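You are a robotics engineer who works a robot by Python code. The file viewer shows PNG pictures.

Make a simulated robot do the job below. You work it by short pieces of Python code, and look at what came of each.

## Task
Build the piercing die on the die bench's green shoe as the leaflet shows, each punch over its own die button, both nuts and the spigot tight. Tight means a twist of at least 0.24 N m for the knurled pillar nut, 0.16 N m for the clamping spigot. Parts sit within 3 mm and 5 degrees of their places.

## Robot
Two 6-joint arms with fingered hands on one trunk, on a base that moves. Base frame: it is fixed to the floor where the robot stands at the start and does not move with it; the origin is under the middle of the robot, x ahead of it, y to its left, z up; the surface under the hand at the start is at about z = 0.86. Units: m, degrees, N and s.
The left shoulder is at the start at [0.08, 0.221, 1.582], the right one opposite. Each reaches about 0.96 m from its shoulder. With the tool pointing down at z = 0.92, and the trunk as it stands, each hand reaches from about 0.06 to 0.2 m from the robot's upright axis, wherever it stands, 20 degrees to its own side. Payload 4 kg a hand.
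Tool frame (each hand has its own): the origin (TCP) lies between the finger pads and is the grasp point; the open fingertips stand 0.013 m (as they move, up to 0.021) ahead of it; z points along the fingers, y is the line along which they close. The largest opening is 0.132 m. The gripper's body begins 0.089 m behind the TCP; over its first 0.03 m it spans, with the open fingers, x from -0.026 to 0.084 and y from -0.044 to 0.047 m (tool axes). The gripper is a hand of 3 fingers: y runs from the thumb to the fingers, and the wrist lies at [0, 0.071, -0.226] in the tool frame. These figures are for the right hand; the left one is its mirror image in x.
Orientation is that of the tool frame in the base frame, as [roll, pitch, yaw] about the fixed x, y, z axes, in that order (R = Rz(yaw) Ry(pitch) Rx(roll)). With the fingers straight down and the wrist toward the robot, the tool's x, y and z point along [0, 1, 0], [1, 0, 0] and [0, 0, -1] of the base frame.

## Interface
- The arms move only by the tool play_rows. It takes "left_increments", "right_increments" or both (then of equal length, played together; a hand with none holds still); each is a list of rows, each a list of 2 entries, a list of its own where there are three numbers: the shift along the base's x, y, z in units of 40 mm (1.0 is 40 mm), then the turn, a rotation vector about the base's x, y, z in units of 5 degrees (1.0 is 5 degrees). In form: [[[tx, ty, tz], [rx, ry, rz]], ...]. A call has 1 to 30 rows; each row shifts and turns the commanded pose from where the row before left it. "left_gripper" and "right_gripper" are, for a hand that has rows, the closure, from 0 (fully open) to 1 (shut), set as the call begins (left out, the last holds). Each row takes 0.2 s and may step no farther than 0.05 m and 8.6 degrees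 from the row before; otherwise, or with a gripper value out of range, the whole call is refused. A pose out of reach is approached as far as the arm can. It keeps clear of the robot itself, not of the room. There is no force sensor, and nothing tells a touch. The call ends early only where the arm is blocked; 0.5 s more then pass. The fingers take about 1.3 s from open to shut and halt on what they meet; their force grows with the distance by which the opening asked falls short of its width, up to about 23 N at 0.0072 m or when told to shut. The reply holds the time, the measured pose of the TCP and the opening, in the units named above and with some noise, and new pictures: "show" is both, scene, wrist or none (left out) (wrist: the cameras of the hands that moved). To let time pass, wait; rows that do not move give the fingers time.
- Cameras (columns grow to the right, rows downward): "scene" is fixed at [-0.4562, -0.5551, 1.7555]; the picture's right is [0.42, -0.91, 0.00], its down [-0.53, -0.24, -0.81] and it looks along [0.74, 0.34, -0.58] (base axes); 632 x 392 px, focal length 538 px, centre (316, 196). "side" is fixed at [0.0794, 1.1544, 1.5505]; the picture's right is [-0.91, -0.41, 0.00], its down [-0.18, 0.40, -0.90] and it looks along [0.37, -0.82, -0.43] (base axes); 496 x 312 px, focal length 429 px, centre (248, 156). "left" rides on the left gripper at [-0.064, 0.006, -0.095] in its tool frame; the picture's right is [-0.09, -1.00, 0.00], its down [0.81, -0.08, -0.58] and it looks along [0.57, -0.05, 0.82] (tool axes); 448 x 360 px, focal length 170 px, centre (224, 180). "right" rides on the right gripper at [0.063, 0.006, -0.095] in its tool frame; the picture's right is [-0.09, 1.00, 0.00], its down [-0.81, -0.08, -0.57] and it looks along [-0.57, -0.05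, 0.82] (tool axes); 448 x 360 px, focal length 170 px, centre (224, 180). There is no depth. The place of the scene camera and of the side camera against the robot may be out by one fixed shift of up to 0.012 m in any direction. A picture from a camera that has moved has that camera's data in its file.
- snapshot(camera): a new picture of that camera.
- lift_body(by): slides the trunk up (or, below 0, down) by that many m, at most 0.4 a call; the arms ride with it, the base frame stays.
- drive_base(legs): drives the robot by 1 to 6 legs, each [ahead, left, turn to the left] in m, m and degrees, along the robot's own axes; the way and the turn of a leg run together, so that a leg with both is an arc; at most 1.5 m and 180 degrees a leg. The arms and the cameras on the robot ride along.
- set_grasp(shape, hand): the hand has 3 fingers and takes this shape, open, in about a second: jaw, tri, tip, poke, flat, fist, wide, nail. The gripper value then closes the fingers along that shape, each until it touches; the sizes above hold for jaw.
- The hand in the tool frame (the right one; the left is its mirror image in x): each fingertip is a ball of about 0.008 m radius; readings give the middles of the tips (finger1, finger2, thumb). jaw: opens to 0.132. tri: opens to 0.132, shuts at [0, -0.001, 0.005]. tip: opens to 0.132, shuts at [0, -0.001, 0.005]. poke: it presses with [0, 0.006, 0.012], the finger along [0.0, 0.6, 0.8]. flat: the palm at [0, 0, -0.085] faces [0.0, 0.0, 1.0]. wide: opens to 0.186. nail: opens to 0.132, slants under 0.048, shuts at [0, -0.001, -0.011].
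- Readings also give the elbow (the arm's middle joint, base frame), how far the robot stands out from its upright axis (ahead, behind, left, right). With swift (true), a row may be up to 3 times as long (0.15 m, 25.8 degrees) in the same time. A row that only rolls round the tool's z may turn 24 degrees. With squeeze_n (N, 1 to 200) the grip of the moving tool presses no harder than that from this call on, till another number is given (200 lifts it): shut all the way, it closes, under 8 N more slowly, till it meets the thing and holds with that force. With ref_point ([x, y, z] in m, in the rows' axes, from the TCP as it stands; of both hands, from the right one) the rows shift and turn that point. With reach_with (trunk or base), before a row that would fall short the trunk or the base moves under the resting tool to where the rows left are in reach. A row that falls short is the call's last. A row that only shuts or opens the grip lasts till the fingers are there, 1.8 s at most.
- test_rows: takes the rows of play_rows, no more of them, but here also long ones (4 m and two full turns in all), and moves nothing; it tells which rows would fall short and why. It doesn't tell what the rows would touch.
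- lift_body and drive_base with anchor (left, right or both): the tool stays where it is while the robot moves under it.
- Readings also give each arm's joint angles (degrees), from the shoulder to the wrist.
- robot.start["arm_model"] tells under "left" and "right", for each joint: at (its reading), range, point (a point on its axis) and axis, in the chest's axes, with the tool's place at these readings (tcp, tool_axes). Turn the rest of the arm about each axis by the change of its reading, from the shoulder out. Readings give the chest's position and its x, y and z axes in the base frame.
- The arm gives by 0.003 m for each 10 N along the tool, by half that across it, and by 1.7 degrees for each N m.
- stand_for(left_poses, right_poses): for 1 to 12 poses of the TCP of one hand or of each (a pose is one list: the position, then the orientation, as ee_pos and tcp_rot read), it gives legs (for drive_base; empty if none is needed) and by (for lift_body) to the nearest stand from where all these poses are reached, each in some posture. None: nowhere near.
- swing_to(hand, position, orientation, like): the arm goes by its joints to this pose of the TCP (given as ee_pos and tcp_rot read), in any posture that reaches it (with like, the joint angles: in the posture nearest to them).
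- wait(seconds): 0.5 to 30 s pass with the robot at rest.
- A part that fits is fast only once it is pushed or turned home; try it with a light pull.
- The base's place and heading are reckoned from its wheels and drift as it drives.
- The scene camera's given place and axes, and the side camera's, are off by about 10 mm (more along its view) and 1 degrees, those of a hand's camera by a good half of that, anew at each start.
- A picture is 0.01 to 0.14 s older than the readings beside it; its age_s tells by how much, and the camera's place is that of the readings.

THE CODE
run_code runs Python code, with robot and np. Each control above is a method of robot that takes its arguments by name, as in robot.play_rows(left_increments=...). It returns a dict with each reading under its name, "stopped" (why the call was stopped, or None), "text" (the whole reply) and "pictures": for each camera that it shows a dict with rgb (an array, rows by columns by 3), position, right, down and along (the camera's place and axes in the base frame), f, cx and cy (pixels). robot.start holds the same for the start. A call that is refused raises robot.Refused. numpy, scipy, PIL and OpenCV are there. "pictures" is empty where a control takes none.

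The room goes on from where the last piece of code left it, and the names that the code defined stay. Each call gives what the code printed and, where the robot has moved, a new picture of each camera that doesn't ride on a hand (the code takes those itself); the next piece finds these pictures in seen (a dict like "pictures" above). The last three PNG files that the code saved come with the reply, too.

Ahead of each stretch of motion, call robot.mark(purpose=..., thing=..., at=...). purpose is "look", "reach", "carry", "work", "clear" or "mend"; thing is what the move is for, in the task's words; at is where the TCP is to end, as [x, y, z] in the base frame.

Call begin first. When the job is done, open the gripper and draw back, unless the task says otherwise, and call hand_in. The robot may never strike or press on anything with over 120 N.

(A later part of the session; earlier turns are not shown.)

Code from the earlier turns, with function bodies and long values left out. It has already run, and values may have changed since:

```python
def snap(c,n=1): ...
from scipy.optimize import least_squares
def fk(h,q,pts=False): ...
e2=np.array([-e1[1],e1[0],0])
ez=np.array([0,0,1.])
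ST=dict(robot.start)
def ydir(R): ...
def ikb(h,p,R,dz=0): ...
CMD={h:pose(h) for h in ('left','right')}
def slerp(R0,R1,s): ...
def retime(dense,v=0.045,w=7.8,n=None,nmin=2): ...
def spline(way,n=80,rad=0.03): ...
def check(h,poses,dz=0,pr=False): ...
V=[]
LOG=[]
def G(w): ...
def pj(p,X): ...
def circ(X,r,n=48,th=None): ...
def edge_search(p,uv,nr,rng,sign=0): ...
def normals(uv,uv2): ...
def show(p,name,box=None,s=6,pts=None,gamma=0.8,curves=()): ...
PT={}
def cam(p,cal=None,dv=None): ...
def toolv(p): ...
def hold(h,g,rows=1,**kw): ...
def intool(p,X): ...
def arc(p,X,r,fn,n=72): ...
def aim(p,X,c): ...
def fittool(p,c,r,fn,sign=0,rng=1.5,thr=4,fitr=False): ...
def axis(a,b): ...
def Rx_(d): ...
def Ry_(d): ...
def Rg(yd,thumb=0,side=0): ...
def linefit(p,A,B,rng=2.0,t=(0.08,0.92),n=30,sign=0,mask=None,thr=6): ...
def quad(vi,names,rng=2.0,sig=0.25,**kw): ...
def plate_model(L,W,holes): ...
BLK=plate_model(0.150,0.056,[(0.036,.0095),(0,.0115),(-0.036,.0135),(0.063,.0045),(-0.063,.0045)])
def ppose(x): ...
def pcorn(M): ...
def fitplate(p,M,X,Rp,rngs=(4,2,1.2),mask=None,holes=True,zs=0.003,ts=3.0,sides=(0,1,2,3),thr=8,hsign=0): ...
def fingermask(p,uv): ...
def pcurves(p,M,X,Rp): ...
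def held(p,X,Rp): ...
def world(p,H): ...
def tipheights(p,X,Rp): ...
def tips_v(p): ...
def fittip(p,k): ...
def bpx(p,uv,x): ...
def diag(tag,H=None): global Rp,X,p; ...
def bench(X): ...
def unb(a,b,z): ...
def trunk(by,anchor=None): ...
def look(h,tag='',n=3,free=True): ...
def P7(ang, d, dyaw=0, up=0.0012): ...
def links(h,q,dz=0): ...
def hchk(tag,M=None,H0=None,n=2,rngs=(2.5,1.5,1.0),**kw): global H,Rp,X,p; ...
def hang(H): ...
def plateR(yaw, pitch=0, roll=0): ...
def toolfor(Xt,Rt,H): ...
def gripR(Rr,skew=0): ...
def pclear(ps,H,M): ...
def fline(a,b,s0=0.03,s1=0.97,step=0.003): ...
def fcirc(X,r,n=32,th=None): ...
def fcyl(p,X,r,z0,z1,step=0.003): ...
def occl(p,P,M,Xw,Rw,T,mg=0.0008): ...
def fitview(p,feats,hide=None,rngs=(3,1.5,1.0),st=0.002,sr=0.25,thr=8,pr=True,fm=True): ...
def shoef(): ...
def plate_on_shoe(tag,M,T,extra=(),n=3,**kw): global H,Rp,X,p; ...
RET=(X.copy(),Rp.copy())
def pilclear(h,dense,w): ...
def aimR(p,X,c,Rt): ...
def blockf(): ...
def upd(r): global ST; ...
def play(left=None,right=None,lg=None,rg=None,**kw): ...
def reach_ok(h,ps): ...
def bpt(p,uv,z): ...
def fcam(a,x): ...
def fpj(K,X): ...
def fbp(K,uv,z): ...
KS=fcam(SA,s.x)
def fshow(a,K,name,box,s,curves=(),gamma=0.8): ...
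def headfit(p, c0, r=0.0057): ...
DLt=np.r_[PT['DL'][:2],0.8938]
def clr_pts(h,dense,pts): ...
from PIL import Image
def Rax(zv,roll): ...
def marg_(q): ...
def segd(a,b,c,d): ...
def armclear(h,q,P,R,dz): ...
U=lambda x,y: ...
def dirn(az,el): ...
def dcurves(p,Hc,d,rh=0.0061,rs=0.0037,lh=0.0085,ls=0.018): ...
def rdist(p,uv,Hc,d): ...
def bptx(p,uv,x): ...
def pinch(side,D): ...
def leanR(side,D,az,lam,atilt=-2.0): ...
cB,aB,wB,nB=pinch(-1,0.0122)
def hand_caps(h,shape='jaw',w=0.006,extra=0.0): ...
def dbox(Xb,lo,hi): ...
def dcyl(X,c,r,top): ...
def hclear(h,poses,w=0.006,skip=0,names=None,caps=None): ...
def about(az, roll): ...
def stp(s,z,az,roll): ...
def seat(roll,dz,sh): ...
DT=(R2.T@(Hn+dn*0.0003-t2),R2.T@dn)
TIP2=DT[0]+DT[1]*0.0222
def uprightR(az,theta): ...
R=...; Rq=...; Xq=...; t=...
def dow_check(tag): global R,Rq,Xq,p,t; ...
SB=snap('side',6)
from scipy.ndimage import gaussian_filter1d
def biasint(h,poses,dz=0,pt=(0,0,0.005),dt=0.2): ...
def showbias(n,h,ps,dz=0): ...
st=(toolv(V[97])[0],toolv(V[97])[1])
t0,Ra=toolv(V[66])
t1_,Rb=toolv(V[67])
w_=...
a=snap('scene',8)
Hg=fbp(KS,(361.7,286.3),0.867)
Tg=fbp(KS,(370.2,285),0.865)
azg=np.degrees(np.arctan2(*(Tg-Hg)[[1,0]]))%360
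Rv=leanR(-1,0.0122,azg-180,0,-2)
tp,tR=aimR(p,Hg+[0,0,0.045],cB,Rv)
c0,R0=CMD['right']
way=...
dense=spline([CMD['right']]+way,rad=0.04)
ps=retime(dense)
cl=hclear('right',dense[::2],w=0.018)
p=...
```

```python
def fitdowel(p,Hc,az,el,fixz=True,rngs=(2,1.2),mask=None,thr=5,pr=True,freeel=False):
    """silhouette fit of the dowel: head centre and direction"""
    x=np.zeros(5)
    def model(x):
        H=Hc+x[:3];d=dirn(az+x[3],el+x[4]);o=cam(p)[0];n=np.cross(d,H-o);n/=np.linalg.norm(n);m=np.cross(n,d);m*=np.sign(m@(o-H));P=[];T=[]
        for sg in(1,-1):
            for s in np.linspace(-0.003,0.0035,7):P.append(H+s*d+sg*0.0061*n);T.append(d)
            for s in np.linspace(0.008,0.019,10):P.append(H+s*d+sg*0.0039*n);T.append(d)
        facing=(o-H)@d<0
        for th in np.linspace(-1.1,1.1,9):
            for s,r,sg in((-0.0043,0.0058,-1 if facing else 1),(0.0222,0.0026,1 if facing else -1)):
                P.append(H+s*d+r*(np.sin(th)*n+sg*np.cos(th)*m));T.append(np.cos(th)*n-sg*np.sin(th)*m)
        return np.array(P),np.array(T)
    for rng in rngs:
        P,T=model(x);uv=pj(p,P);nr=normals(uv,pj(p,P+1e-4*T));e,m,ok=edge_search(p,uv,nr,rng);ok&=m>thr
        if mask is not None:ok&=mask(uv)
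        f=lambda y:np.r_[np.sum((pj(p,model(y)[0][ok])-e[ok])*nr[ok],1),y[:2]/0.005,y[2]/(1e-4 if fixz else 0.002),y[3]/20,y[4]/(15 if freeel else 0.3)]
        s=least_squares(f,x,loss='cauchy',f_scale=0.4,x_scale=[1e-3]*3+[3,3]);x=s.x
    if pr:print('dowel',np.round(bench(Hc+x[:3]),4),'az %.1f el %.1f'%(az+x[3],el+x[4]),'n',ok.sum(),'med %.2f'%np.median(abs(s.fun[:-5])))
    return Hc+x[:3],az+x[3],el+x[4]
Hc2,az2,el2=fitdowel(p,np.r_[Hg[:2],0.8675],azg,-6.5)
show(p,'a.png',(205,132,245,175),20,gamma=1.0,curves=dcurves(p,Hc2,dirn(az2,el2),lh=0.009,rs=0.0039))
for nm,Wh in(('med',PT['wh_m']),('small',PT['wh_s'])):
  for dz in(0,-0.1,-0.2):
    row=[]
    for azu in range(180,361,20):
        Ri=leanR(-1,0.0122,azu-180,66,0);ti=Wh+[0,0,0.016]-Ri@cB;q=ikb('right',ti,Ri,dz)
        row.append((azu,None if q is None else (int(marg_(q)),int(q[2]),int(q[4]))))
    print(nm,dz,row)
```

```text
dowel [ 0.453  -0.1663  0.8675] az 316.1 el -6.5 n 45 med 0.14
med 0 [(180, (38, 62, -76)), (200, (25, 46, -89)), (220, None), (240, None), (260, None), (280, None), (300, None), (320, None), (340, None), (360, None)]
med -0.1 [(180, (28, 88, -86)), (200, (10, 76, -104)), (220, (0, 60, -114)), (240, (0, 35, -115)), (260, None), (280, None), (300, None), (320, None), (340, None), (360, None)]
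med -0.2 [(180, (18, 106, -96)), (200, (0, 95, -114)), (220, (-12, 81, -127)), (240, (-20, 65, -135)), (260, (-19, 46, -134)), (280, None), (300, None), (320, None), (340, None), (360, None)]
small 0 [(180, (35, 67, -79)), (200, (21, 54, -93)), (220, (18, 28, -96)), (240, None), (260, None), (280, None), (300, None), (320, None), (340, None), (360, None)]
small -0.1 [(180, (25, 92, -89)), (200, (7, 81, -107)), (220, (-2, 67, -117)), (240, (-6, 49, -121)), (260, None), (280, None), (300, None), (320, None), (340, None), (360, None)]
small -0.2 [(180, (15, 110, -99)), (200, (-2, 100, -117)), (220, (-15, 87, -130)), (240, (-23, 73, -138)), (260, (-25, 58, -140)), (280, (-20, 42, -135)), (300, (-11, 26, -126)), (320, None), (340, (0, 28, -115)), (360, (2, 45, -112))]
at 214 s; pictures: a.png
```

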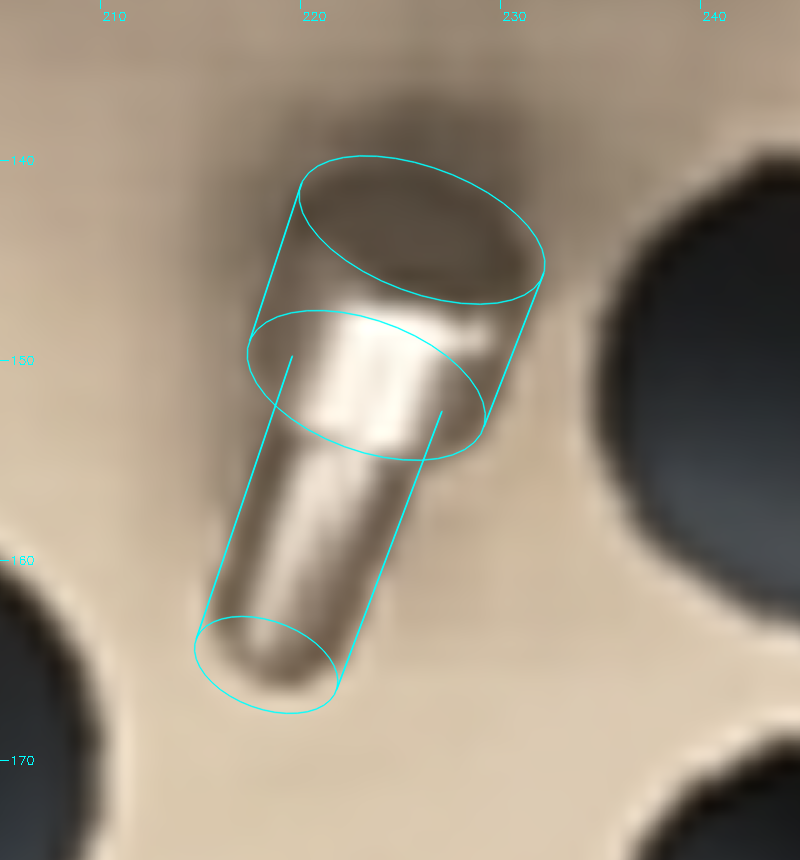

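```python
Rv=leanR(-1,0.0122,az2-180,0,-2.5)
tp,tR=aimR(p,np.r_[Hc2[:2],0.8695],cB,Rv);c0,R0=CMD['right']
print(hclear('right',[(tp,tR)],w=0.018))
ps=[(c0+(tp-c0)*[a,a,b],slerp(R0,tR,a)) for a,b in((0.4,0.12),(0.85,0.35),(1,0.62),(1,0.85),(1,0.96),(1,1))]
if reach_ok('right',ps):
    play(right=ps)
    p=look('right','at lying dowel2',n=4,free=False)
    FV=lambda:blockf()+[fline(PT['wFN'],PT['wFF']),fcirc(np.r_[PT['D1'][:2],0.892],0.0041)]
    e=fitview(p,FV())
    Hc3,az3,el3=fitdowel(p,Hc2,az2,el2)
    t,R=toolv(p);tv=tips_v(p);dd=dirn(az3,0);aa=dirn(az3+90,0)
    print('tips rel. head (along, across, up)',np.round(np.c_[(tv-Hc3)@dd,(tv-Hc3)@aa,tv[:,2]-Hc3[2]]*1e3,1).tolist(),'pinch centre',np.round(np.array([(t+R@cB-Hc3)@v for v in(dd,aa,ez)])*1e3,2))
    show(p,'a.png',(185,135,265,215),12,gamma=0.8,curves=dcurves(p,Hc3,dirn(az3,el3),lh=0.009,rs=0.0039))
```

```text
{'table': (np.float64(-0.1), 18), 'block': (np.float64(0.8), 7), 'Pl': (np.float64(16.1), 1), 'Pm': (np.float64(24.8), 11)}
right t=215.0 pos [ 0.3783 -0.2887  0.8746] err mm [-0.4  0.   0.6] deg [-0.15  0.11 -0.03] w 0.0184 q [  0.   -7.2  86.2 -38.1 -92.9 -69.4] chest z 1.5791
view 100 right tool [ 0.3783 -0.2886  0.8749] ydir 72.11 tilt 0.53 off cmd mm [-0.47  0.07  0.84] deg [-0.13  0.06 -0.02]
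fitview d mm [ 1.61 -0.1  -0.41] +- [0.15 0.2  0.15] deg [0.12 0.2  0.03] | per feat (n,mean,med): [(59, 0.01, 0.1), (56, -0.02, 0.12), (4, 0.03, 0.0), (61, 0.14, 0.23), (23, 0.35, 0.26)]
dowel [ 0.4529 -0.1663  0.8675] az 315.4 el -6.6 n 48 med 0.21
tips rel. head (along, across, up) [[-23.2, 6.8, 1.2], [-3.0, 17.8, 2.0], [2.7, -19.0, 3.0]] pinch centre [ 0.18 -0.47  2.14]
at 215 s; pictures: scene, side, a.png
```

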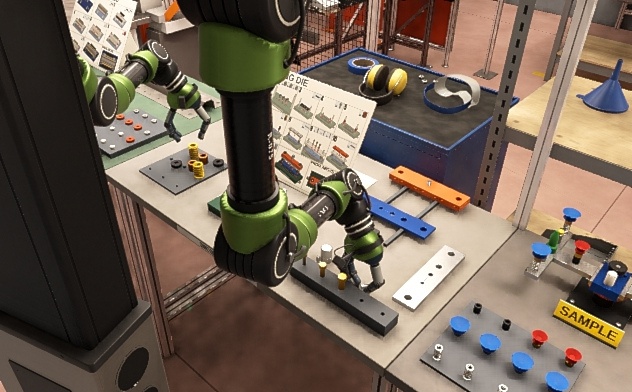

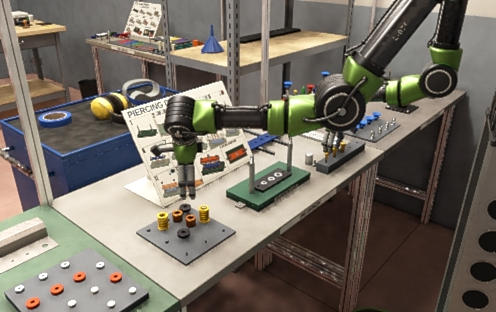

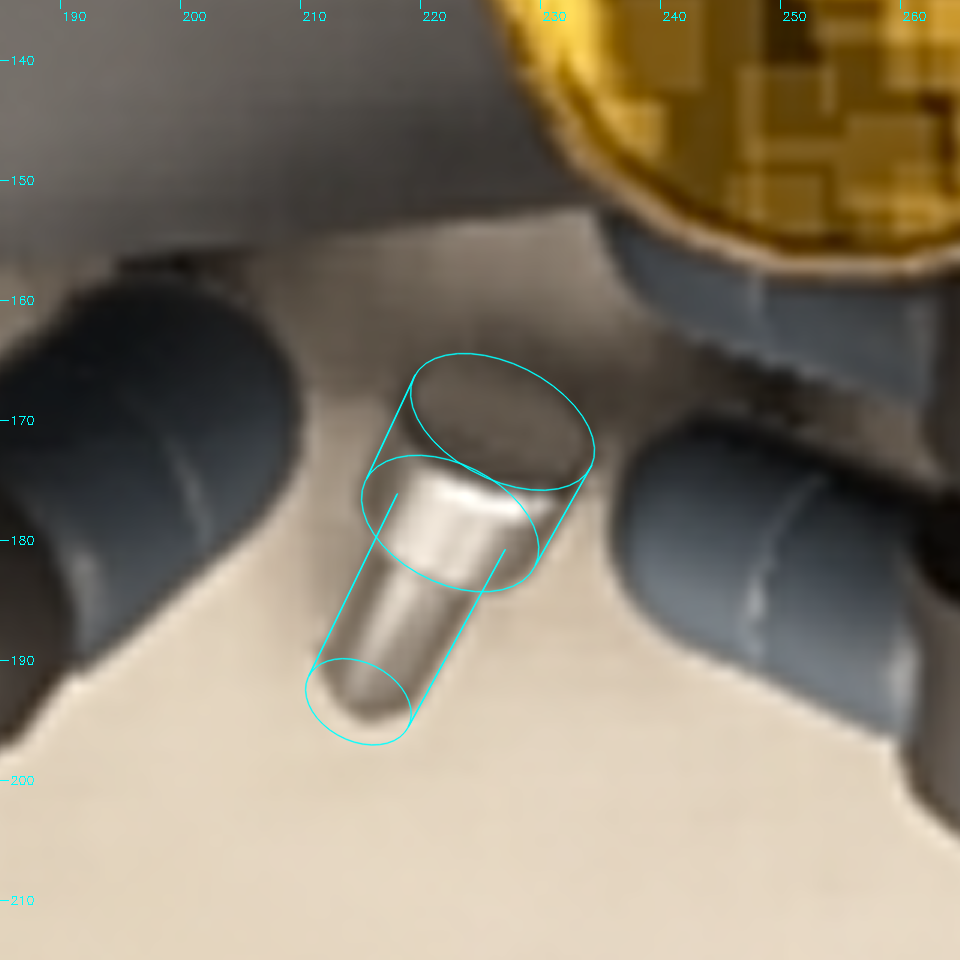

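```python
c0,R0=CMD['right'];sh=aa*0.0004
play(right=[(c0+sh-[0,0,z],R0) for z in(0.001,0.002,0.003,0.0035,0.0035)],rg=G(0.005),squeeze_n=200)
def dcheck(tag,Hn,dn,name,feats=None,fixz=False,box=(195,145,255,210),s=14):
    global p
    p=look('right',tag,n=3,free=False)
    if feats:fitview(p,feats,pr=False)
    t,R=toolv(p)
    if Hn is None:Hn,dn=t+R@DT[0],R@DT[1]
    Hf,az,el=fitdowel(p,Hn,np.degrees(np.arctan2(dn[1],dn[0]))%360,np.degrees(np.arcsin(dn[2])),mask=lambda uv:np.ones(len(uv),bool),freeel=not fixz)
    print('  in tool',np.round(R.T@(Hf-t)*1e3,2),np.round(R.T@dirn(az,el),3),'TCP',np.round(bench(t),4),ST['right_fingertips'],ST['right_grip_width'])
    show(p,name,box,s,gamma=0.8,curves=dcurves(p,Hn,dn,lh=0.009,rs=0.0039))
    return R.T@(Hf-t),R.T@dirn(az,el)
DT=dcheck('pinched',Hc3,dirn(az3,el3),'a.png',FV(),fixz=True)
c0,R0=CMD['right']
play(right=[(c0+[0,0,z],R0) for z in(0.0015,0.003,0.005,0.0075,0.0095,0.0105)])
DTn=dcheck('lift7',None,None,'b.png',FV())
```

```text
right t=216.5 pos [ 0.3783 -0.2892  0.8736] err mm [-0.7 -0.8  3.1] deg [-0.14 -0.2   0.17] w 0.0081 q [  0.1  -7.1  85.8 -38.1 -92.5 -69.2] chest z 1.5796
view 101 right tool [ 0.3791 -0.2888  0.8736] ydir 72.22 tilt 0.43 off cmd mm [ 0.1  -0.36  3.05] deg [-0.15 -0.15  0.09]
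dowel [ 0.4517 -0.1666  0.8675] az 314.1 el -6.6 n 40 med 0.28
  in tool [-4.66  0.11  5.43] [-0.877 -0.467  0.113] TCP [ 0.447  -0.1666  0.8729] [[0.0123, 0.0033, 0.0022], [-0.012, 0.0123, 0.004], [0.0005, -0.009, 0.0016]] 0.0081
right t=218.4 pos [ 0.379  -0.29    0.8814] err mm [-0.  -1.6  0.4] deg [-0.18  0.02  0.07] w 0.0052 q [  0.1  -7.5  87.5 -38.2 -93.7 -70.1] chest z 1.5799
view 102 right tool [ 0.3788 -0.2895  0.8809] ydir 72.14 tilt 0.53 off cmd mm [-0.2  -1.09 -0.11] deg [-0.17  0.01  0.01]
dowel [ 0.4496 -0.1672  0.8748] az 320.9 el -9.8 n 28 med 0.27
  in tool [-2.91 -0.09  5.45] [-0.92  -0.356  0.165] TCP [ 0.4468 -0.167   0.8802] [[0.0113, 0.0089, 0.0047], [-0.0115, 0.0082, 0.0045], [0.0, -0.0077, 0.0034]] 0.0052
at 218 s; pictures: scene, side, a.png, b.png
```

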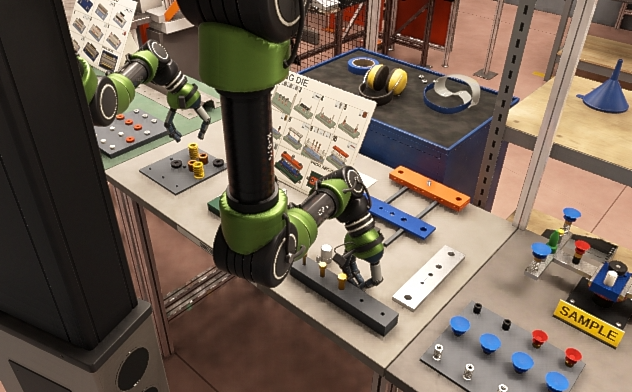

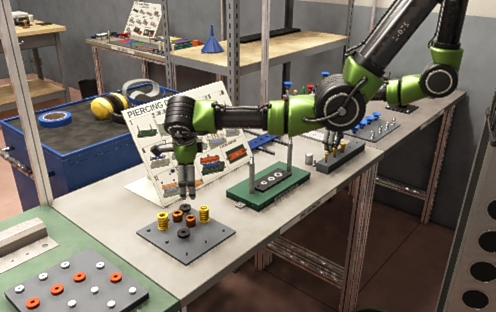

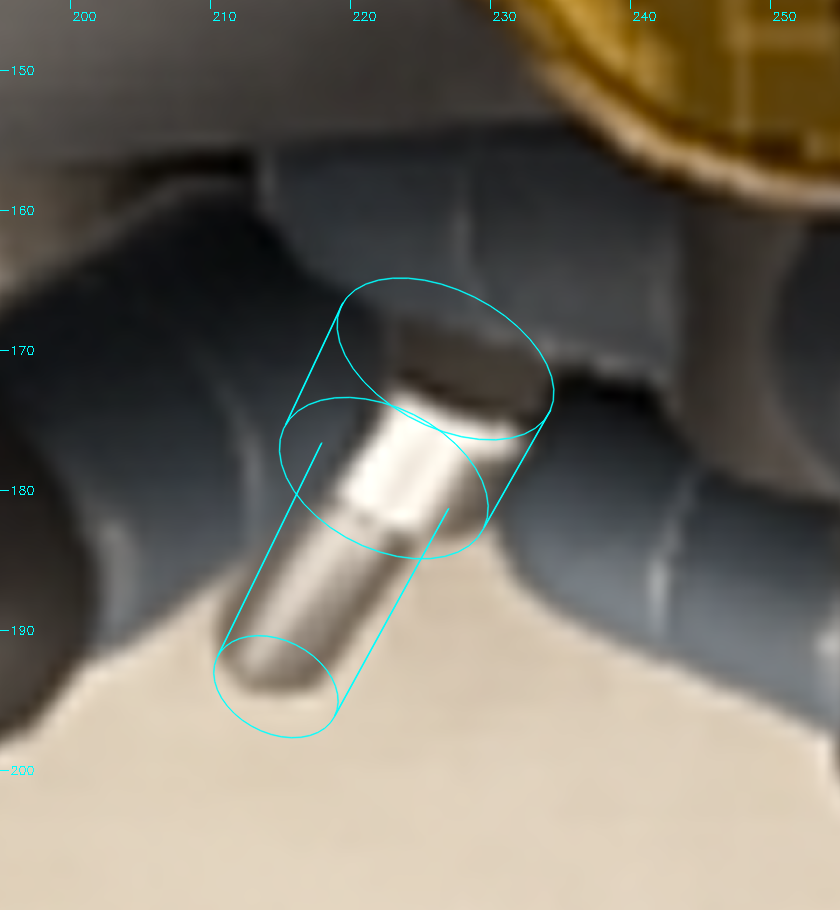

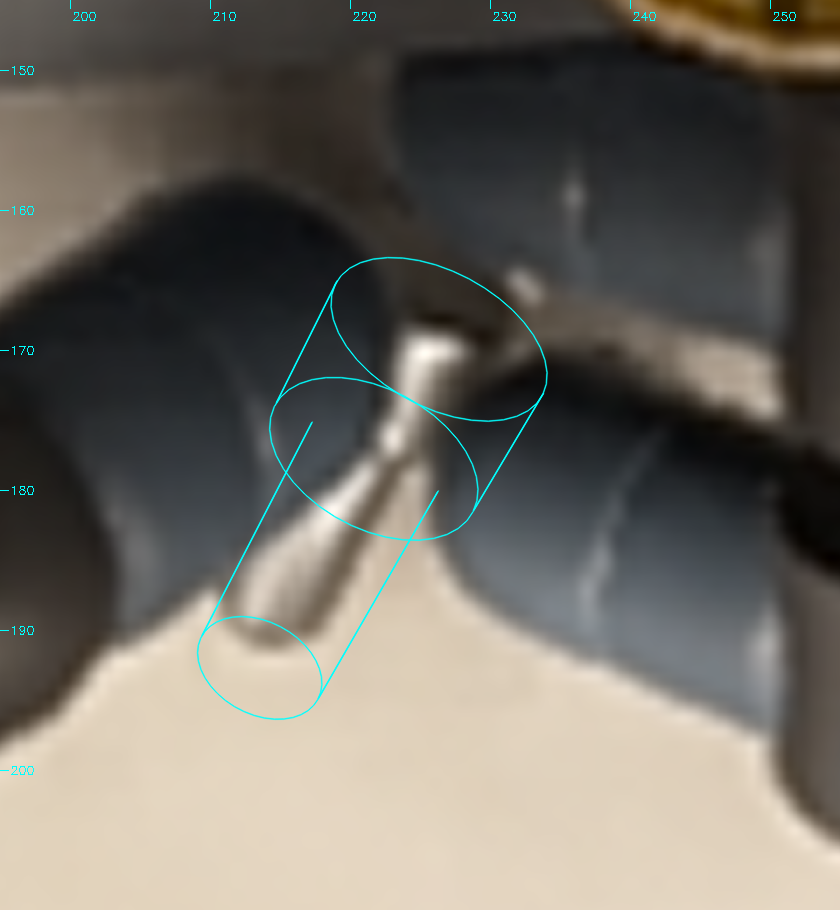

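```python
import time, inspect
ps_=snap('scene',4); pr_=snap('right',3); pd_=snap('side',3)
Image.fromarray(ps_['rgb'].astype(np.uint8)).resize((1264,784),Image.BICUBIC).save('a.png')
Image.fromarray(pr_['rgb'].astype(np.uint8)).resize((1120,900),Image.BICUBIC).save('b.png')
Image.fromarray(pd_['rgb'].astype(np.uint8)).resize((992,624),Image.BICUBIC).save('c.png')
print(pr_['r'])
```

```text
{'stopped': None, 'taken': ''}
at 218 s; pictures: a.png, b.png, c.png
```

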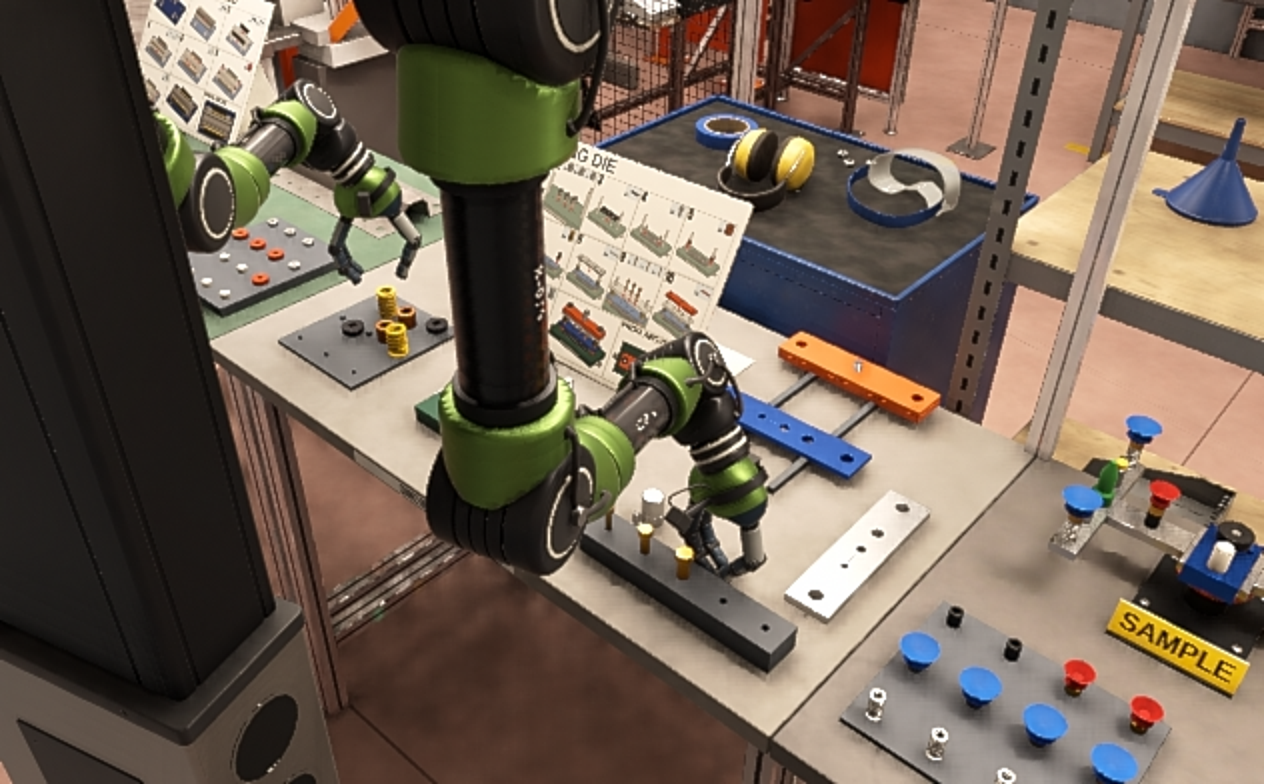

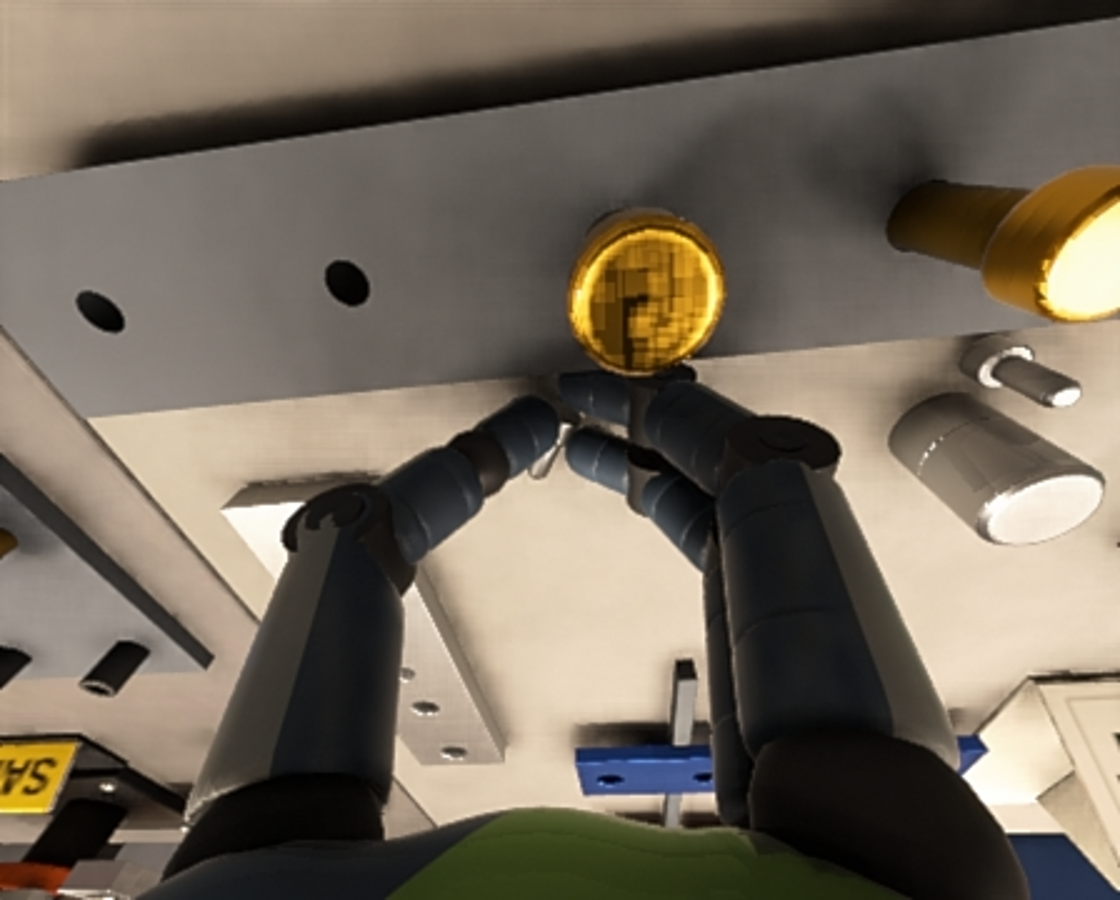

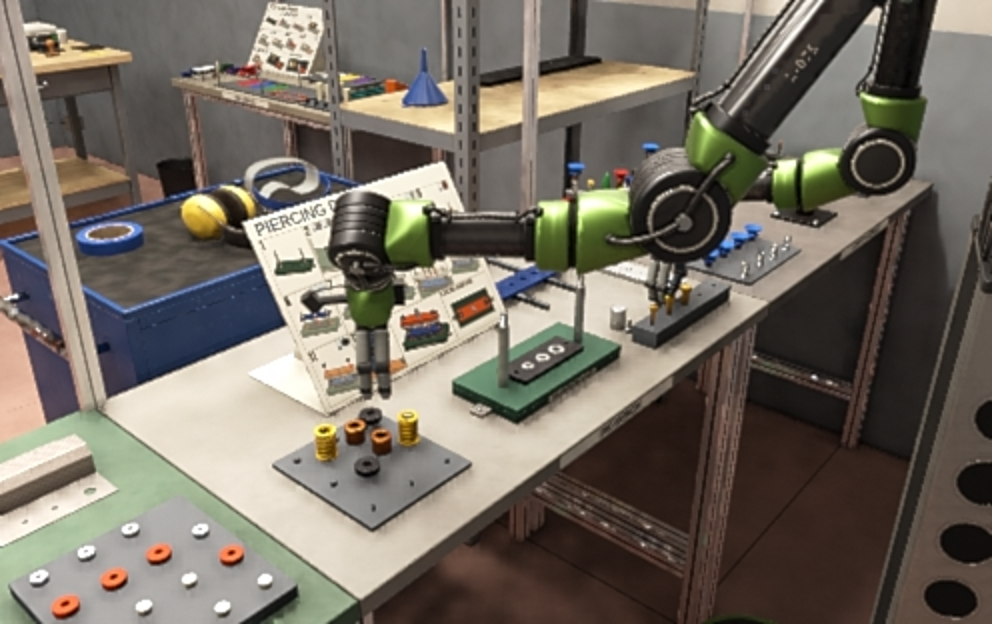

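```python
print(LOG[-1].keys())
print(LOG[-1]['text'])
last=None
for i,s in enumerate(LOG):
    if s['time']<118: continue
    f=np.array(s['right_fingertips'])*1e3
    p=np.array(s['right_ee_pos']) if 'right_ee_pos' in s else None
    print(i,'t=%.1f'%s['time'],np.round(bench(p)*1e3,1),np.round(s['right_tcp_rot'],0) if 'right_tcp_rot' in s else '', 'w=%.1f'%(s['right_grip_width']*1e3),'f1',np.round(f[0],1),'f2',np.round(f[1],1),'th',np.round(f[2],1))
```

```text
dict_keys(['stopped', 'text', 'time', 'left_ee_pos', 'left_tcp_rot', 'left_grip_width', 'left_shape', 'left_fingertips', 'left_joint angles', 'left_elbow', 'right_ee_pos', 'right_tcp_rot', 'right_grip_width', 'right_shape', 'right_fingertips', 'right_joint angles', 'right_elbow', "right joints allow a turn about the tool's z of", 'trunk travel left (down, up)', 'robot x, y, heading', 'stands out', 'chest position', 'chest axes'])
time: 218.4
left_ee_pos: [0.6167, 0.3284, 0.9808]
left_tcp_rot: [-179.7, -0.3, -150.1]
left_grip_width: 0.0453
left_shape: jaw
left_fingertips: [[-0.012, 0.0297, 0.005], [0.012, 0.0306, 0.0048], [0.0003, -0.0321, 0.0039]]
left_joint angles: [18.7, 23.9, 0.0, 64.9, 39.8, -82.1, 97.9]
left_elbow: [0.2561, 0.2796, 1.2512]
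right_ee_pos: [0.379, -0.29, 0.8814]
right_tcp_rot: [-179.5, -0.2, 162.2]
right_grip_width: 0.0052
right_shape: jaw
right_fingertips: [[0.0113, 0.0089, 0.0047], [-0.0115, 0.0082, 0.0045], [0.0, -0.0077, 0.0034]]
right_joint angles: [0.1, -7.5, 0.0, 87.5, -38.2, -93.7, -70.1]
right_elbow: [0.0699, -0.2176, 1.2043]
right joints allow a turn about the tool's z of: [50.0, -90.0]
trunk travel left (down, up): [-0.833, 0.007]
robot x, y, heading: [0.0024, -0.0009, -0.3]
stands out: [0.696, 0.29, 0.456, 0.345]
chest position: [0.0036, 0.0001, 1.5799]
chest axes: [[1.0, 0.0, -0.0021], [0.0, 1.0, -0.0004], [0.0021, 0.0004, 1.0]]
69 t=119.2 [ 789.2 -199.2  896.8] [ 180.    5. -116.] w=61.8 f1 [12.1 38.7  5. ] f2 [-12.1  39.2   5.3] th [ -0.7 -39.9   3.6]
70 t=121.1 [ 789.1 -197.3  876.1] [ 179.    5. -116.] w=61.8 f1 [12.1 38.7  5. ] f2 [-12.1  39.2   5.3] th [ -0.7 -39.9   3.6]
71 t=122.0 [ 789.6 -197.5  875.6] [ 179.    5. -116.] w=51.8 f1 [12.1 33.5  5.4] f2 [-12.   34.2   4.7] th [  0.3 -33.8   2.9]
72 t=123.6 [ 790.3 -196.5  893.3] [ 180.    2. -116.] w=51.4 f1 [12.1 33.5  5.4] f2 [-12.   34.2   4.7] th [ -0.1 -34.    3.2]
73 t=124.6 [ 790.4 -196.7  893.3] [ 180.    2. -116.] w=51.4 f1 [12.1 33.5  5.4] f2 [-12.   34.2   4.7] th [ -0.1 -34.    3.2]
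74 t=127.1 [ 789.1 -195.6 1024.4] [ 180.    2. -116.] w=39.0 f1 [12.1 26.7  5.4] f2 [-11.9  27.9   4.8] th [ -0.7 -28.6   4.3]
75 t=128.5 [ 794.9 -194.8  906.5] [ 180.    5. -120.] w=62.7 f1 [11.2 40.   4.5] f2 [-12.1  38.5   4.5] th [  0.3 -41.2   3.9]
76 t=129.8 [ 794.5 -191.8  875.7] [ 180.    5. -120.] w=62.7 f1 [11.2 40.   4.5] f2 [-12.1  38.5   4.5] th [  0.3 -41.2   3.9]
77 t=131.1 [ 793.1 -191.   876.3] [ 180.    5. -120.] w=51.0 f1 [11.4 34.3  5.1] f2 [-11.8  33.1   5.4] th [  0.3 -32.3   2.5]
78 t=132.6 [ 794.7 -191.7  899.6] [ 180.    5. -120.] w=51.0 f1 [11.4 34.3  5.1] f2 [-11.8  33.1   5.4] th [  0.3 -32.3   2.5]
79 t=136.9 [463.5 181.4 918.4] [-180.    0. -107.] w=50.9 f1 [11.4 34.3  5.1] f2 [-11.8  33.1   5.4] th [  0.3 -32.3   2.5]
80 t=137.9 [463.6 179.5 905.9] [-180.    0. -107.] w=50.9 f1 [11.4 34.3  5.1] f2 [-11.8  33.1   5.4] th [  0.3 -32.3   2.5]
81 t=139.0 [464.3 181.3 899.5] [-180.    0. -107.] w=50.7 f1 [12.3 33.   6. ] f2 [-11.8  33.1   5.4] th [  0.4 -34.1   3.6]
82 t=140.7 [464.2 181.8 899.3] [ 180.    0. -107.] w=67.1 f1 [12.3 43.1  4.8] f2 [-12.1  43.6   4.8] th [  0.7 -41.4   4.6]
83 t=143.2 [ 415.4  -29.7 1036.3] [-180.    0. -124.] w=65.6 f1 [11.6 41.1  5.9] f2 [-11.5  41.3   5.2] th [  0.7 -41.4   4.6]
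84 t=145.1 [ 400.2 -205.4  956.2] [-180.    0. -132.] w=29.7 f1 [11.7 22.9  4.4] f2 [-11.7  22.7   4.9] th [  0.1 -24.7   4.4]
85 t=146.1 [ 402.8 -206.4  923.6] [ 178.   -0. -132.] w=18.8 f1 [12.4 17.6  5.3] f2 [-12.2  16.5   5.6] th [ -1.  -18.3   3.5]
86 t=147.4 [ 403.7 -209.2  906.6] [ 179.    0. -139.] w=18.8 f1 [12.4 17.6  5.3] f2 [-12.2  16.5   5.6] th [ -1.  -18.3   3.5]
87 t=148.8 [ 402.6 -208.7  905.7] [ 179.    0. -139.] w=5.8 f1 [12.   8.1  4.9] f2 [-12.    9.9   5.1] th [  0.5 -10.7   3.4]
88 t=150.6 [ 402.6 -207.8  938. ] [ 179.    0. -139.] w=0.0 f1 [11.9  2.9  4.8] f2 [-11.6   3.8   5.6] th [ 0.1 -6.2  2.8]
89 t=155.9 [ 402.6 -207.8  937.8] [ 179.    0. -139.] w=132.1 f1 [12.1 71.4  6.5] f2 [-12.2  70.5   6.7] th [  0.1 -68.9   5.1]
90 t=159.1 [ 403.  -208.   919.4] [ 179.    0. -139.] w=24.3 f1 [ 11.8  20.3 -10.4] f2 [-12.7  19.6 -11.2] th [ -0.6 -21.1 -12.1]
91 t=160.4 [ 402.6 -207.3  890. ] [ 180.   -0. -139.] w=25.1 f1 [ 11.8  20.3 -10.4] f2 [-12.7  19.6 -11.2] th [ -0.8 -20.8 -12.7]
92 t=162.0 [ 402.8 -206.7  889.2] [ 180.   -0. -139.] w=6.0 f1 [ 11.8   8.4 -12.1] f2 [-11.7   9.  -11.5] th [  0.2 -11.  -14. ]
93 t=163.2 [ 401.9 -208.8  900.6] [ 180.   -0. -139.] w=5.2 f1 [ 12.4   8.4 -11.1] f2 [-11.7   9.  -11.5] th [  0.4 -11.  -12.9]
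94 t=164.8 [ 402.3 -207.5  948.4] [ 180.   -0. -139.] w=4.8 f1 [ 12.4   8.4 -11.1] f2 [-11.7   9.  -11.5] th [  0.4 -11.  -12.9]
95 t=168.4 [465.9 241.6 925.8] [ 180.    2. -107.] w=0.0 f1 [ 12.1   2.8 -11.1] f2 [-12.    3.3 -11.1] th [  0.   -5.7 -13. ]
96 t=181.4 [462.6 -27.4 985.1] [ 180.    1. -133.] w=23.6 f1 [ 12.   19.9 -10.3] f2 [-12.   20.7 -10.1] th [ -0.7 -21.4 -12.8]
97 t=183.6 [462.4 -27.1 985.1] [ 180.    1. -133.] w=23.6 f1 [ 12.   19.9 -10.3] f2 [-12.   20.7 -10.1] th [ -0.7 -21.4 -12.8]
98 t=185.8 [ 402.2 -263.   910.1] [ 179.   -0. -164.] w=23.6 f1 [ 12.   19.9 -10.3] f2 [-12.   20.7 -10.1] th [ -0.7 -21.4 -12.8]
99 t=186.9 [ 401.  -265.8  889.2] [ 179.    0. -164.] w=23.6 f1 [ 12.   19.9 -10.3] f2 [-12.   20.7 -10.1] th [  0.3 -19.  -11.4]
100 t=188.4 [ 400.3 -264.6  888. ] [ 179.    0. -164.] w=2.9 f1 [ 11.9   8.2 -10.9] f2 [-12.5  10.3 -11.4] th [ -0.3  -9.3 -12.4]
101 t=190.6 [ 398.6 -255.5  904.9] [ 179.    0. -164.] w=0.0 f1 [ 11.9   5.4 -11.8] f2 [-12.2   5.8 -10.5] th [ -0.4  -7.1 -12.7]
102 t=191.9 [ 401.2 -255.9  932.1] [ 179.    0. -164.] w=39.4 f1 [12.  27.9 -9.9] f2 [-12.7  27.9 -11.4] th [ -0.1 -29.2 -12. ]
103 t=192.8 [ 401.4 -255.8  932.3] [ 179.    0. -164.] w=130.5 f1 [12.3 73.3  4.8] f2 [-12.8  73.3   4.7] th [  0.5 -72.2   5.2]
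104 t=199.1 [ 410.6 -278.4  913.6] [150. -51. 142.] w=17.4 f1 [12.1 16.5  5.1] f2 [-11.6  16.8   6. ] th [  0.2 -17.5   3.5]
105 t=200.5 [ 400.9 -264.1  910.2] [149. -51. 142.] w=17.4 f1 [12.1 16.5  5.1] f2 [-11.6  16.8   6. ] th [  0.2 -17.5   3.5]
106 t=202.1 [ 398.6 -264.6  908.7] [149. -51. 142.] w=9.6 f1 [12.  11.1  3.1] f2 [-12.1  12.6   5.1] th [  0.1 -11.1   3. ]
107 t=204.1 [ 411.4 -283.   907.5] [ 144.  -48. -177.] w=8.8 f1 [12.  11.1  3.1] f2 [-12.   14.2   4.5] th [  0.1 -11.1   3. ]
108 t=205.3 [ 410.8 -286.4  903.9] [ 134.  -41. -170.] w=7.2 f1 [12.7  9.1  3.8] f2 [-12.   14.2   4.5] th [ -0.1 -10.8   4.3]
109 t=209.6 [465.4 239.1 923.3] [-172.   20.  -97.] w=5.6 f1 [12.2 10.   4.3] f2 [-12.2  12.2   5.6] th [  0.2 -12.8   4.1]
110 t=213.5 [ 447.5 -168.   919.3] [180.   0. 159.] w=18.4 f1 [11.4 17.   5.5] f2 [-11.6  17.7   4.5] th [ -0.1 -17.7   3.8]
111 t=215.0 [ 445.5 -167.2  874.6] [-180.   -0.  162.] w=18.4 f1 [11.4 17.   5.5] f2 [-11.6  17.7   4.5] th [ -0.1 -17.7   3.8]
112 t=216.5 [ 445.7 -167.7  873.6] [-180.    0.  162.] w=8.1 f1 [12.3  3.3  2.2] f2 [-12.   12.3   4. ] th [ 0.5 -9.   1.6]
113 t=218.4 [ 446.6 -168.2  881.4] [-180.   -0.  162.] w=5.2 f1 [11.3  8.9  4.7] f2 [-11.5   8.2   4.5] th [ 0.  -7.7  3.4]
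at 218 s; pictures: none, as the robot has not moved
```

```python
def ballcv(p):
    T=tips_v(p);o=cam(p)[0];cv=[]
    for c,r in zip(T,(.008,.008,.009)):
        d=(c-o)/np.linalg.norm(c-o);u=np.cross(d,[0,0,1.]);u/=np.linalg.norm(u);v=np.cross(d,u)
        a=np.linspace(0,2*np.pi,40)[:,None];cv.append(pj(p,c+r*(np.cos(a)*u+np.sin(a)*v)))
    return cv
show(V[78],'a.png',(160,110,290,200),9,gamma=0.55,curves=ballcv(V[78]))
show(V[82],'b.png',(160,110,290,200),9,gamma=0.55)
show(V[92],'c.png',(160,110,290,200),9,gamma=0.55)
```

```text
at 218 s; pictures: a.png, b.png, c.png
```

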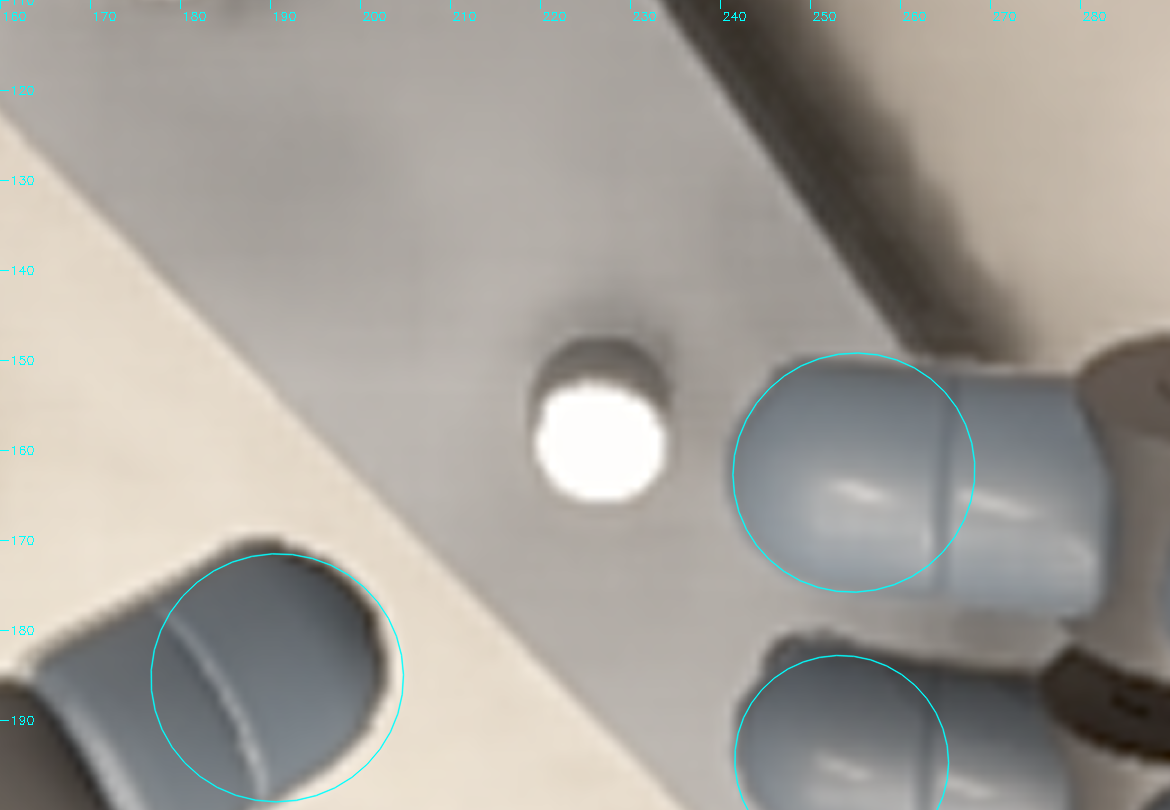

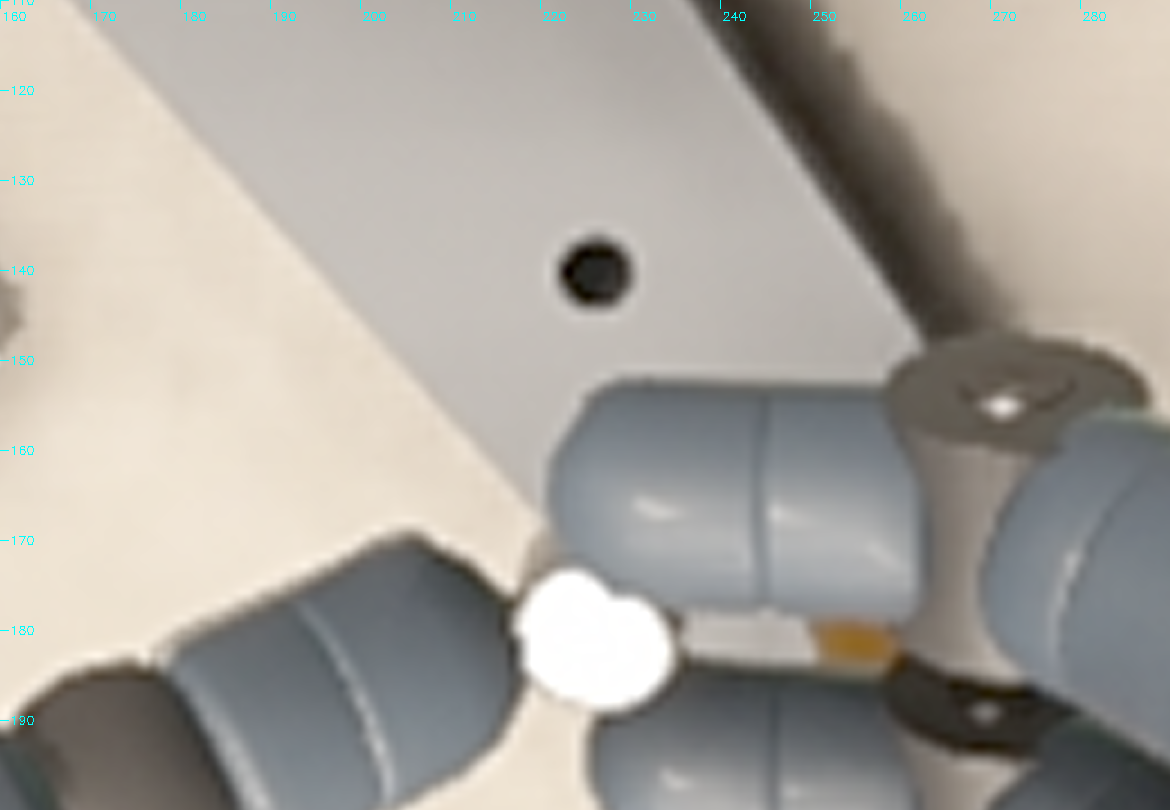

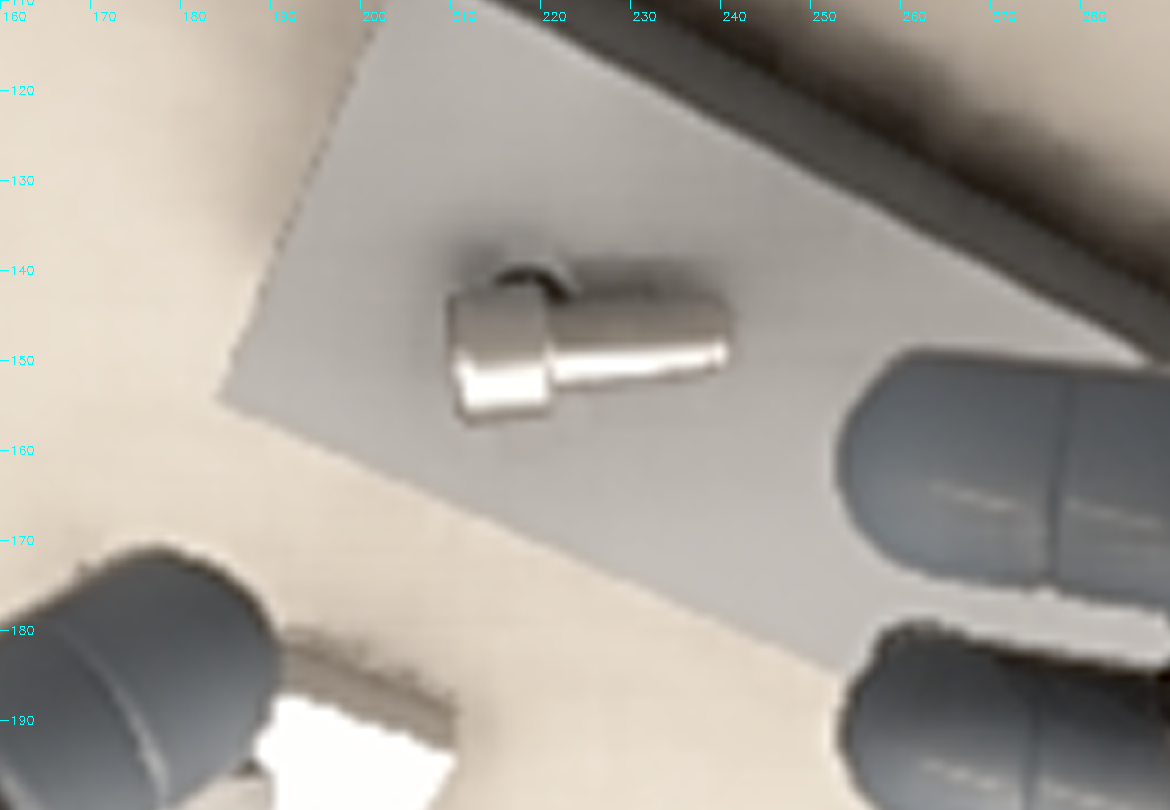

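```python
robot.mark(purpose='mend',thing='headed dowel lying on the bench',at=[float(x) for x in CMD['right'][0]])
hold('right',G(0.018),1)
p=look('right','open over dowel2')
e=fitview(p,FV())
show(p,'a.png',(170,120,290,220),9,gamma=0.7,curves=ballcv(p))
show(p,'b.png',(230,240,330,350),9,gamma=0.7)
```

```text
right t=219.2 pos [ 0.379  -0.2901  0.8819] err mm [-0.  -1.7  0.9] deg [-0.18  0.02  0.07] w 0.0181 q [  0.1  -7.5  87.6 -38.2 -93.7 -70.2] chest z 1.5799
view 103 right tool [ 0.3789 -0.2899  0.882 ] ydir 72.15 tilt 0.53 off cmd mm [-0.15 -1.44  0.99] deg [-0.14  0.04  0.02]
fitview d mm [ 0.98  0.54 -0.93] +- [0.16 0.22 0.16] deg [ 0.15  0.25 -0.01] | per feat (n,mean,med): [(63, 0.03, 0.14), (61, -0.02, 0.11), (7, 0.02, 0.1), (59, 0.14, 0.13), (23, 0.33, 0.39)]
at 219 s; pictures: scene, side, a.png, b.png
```

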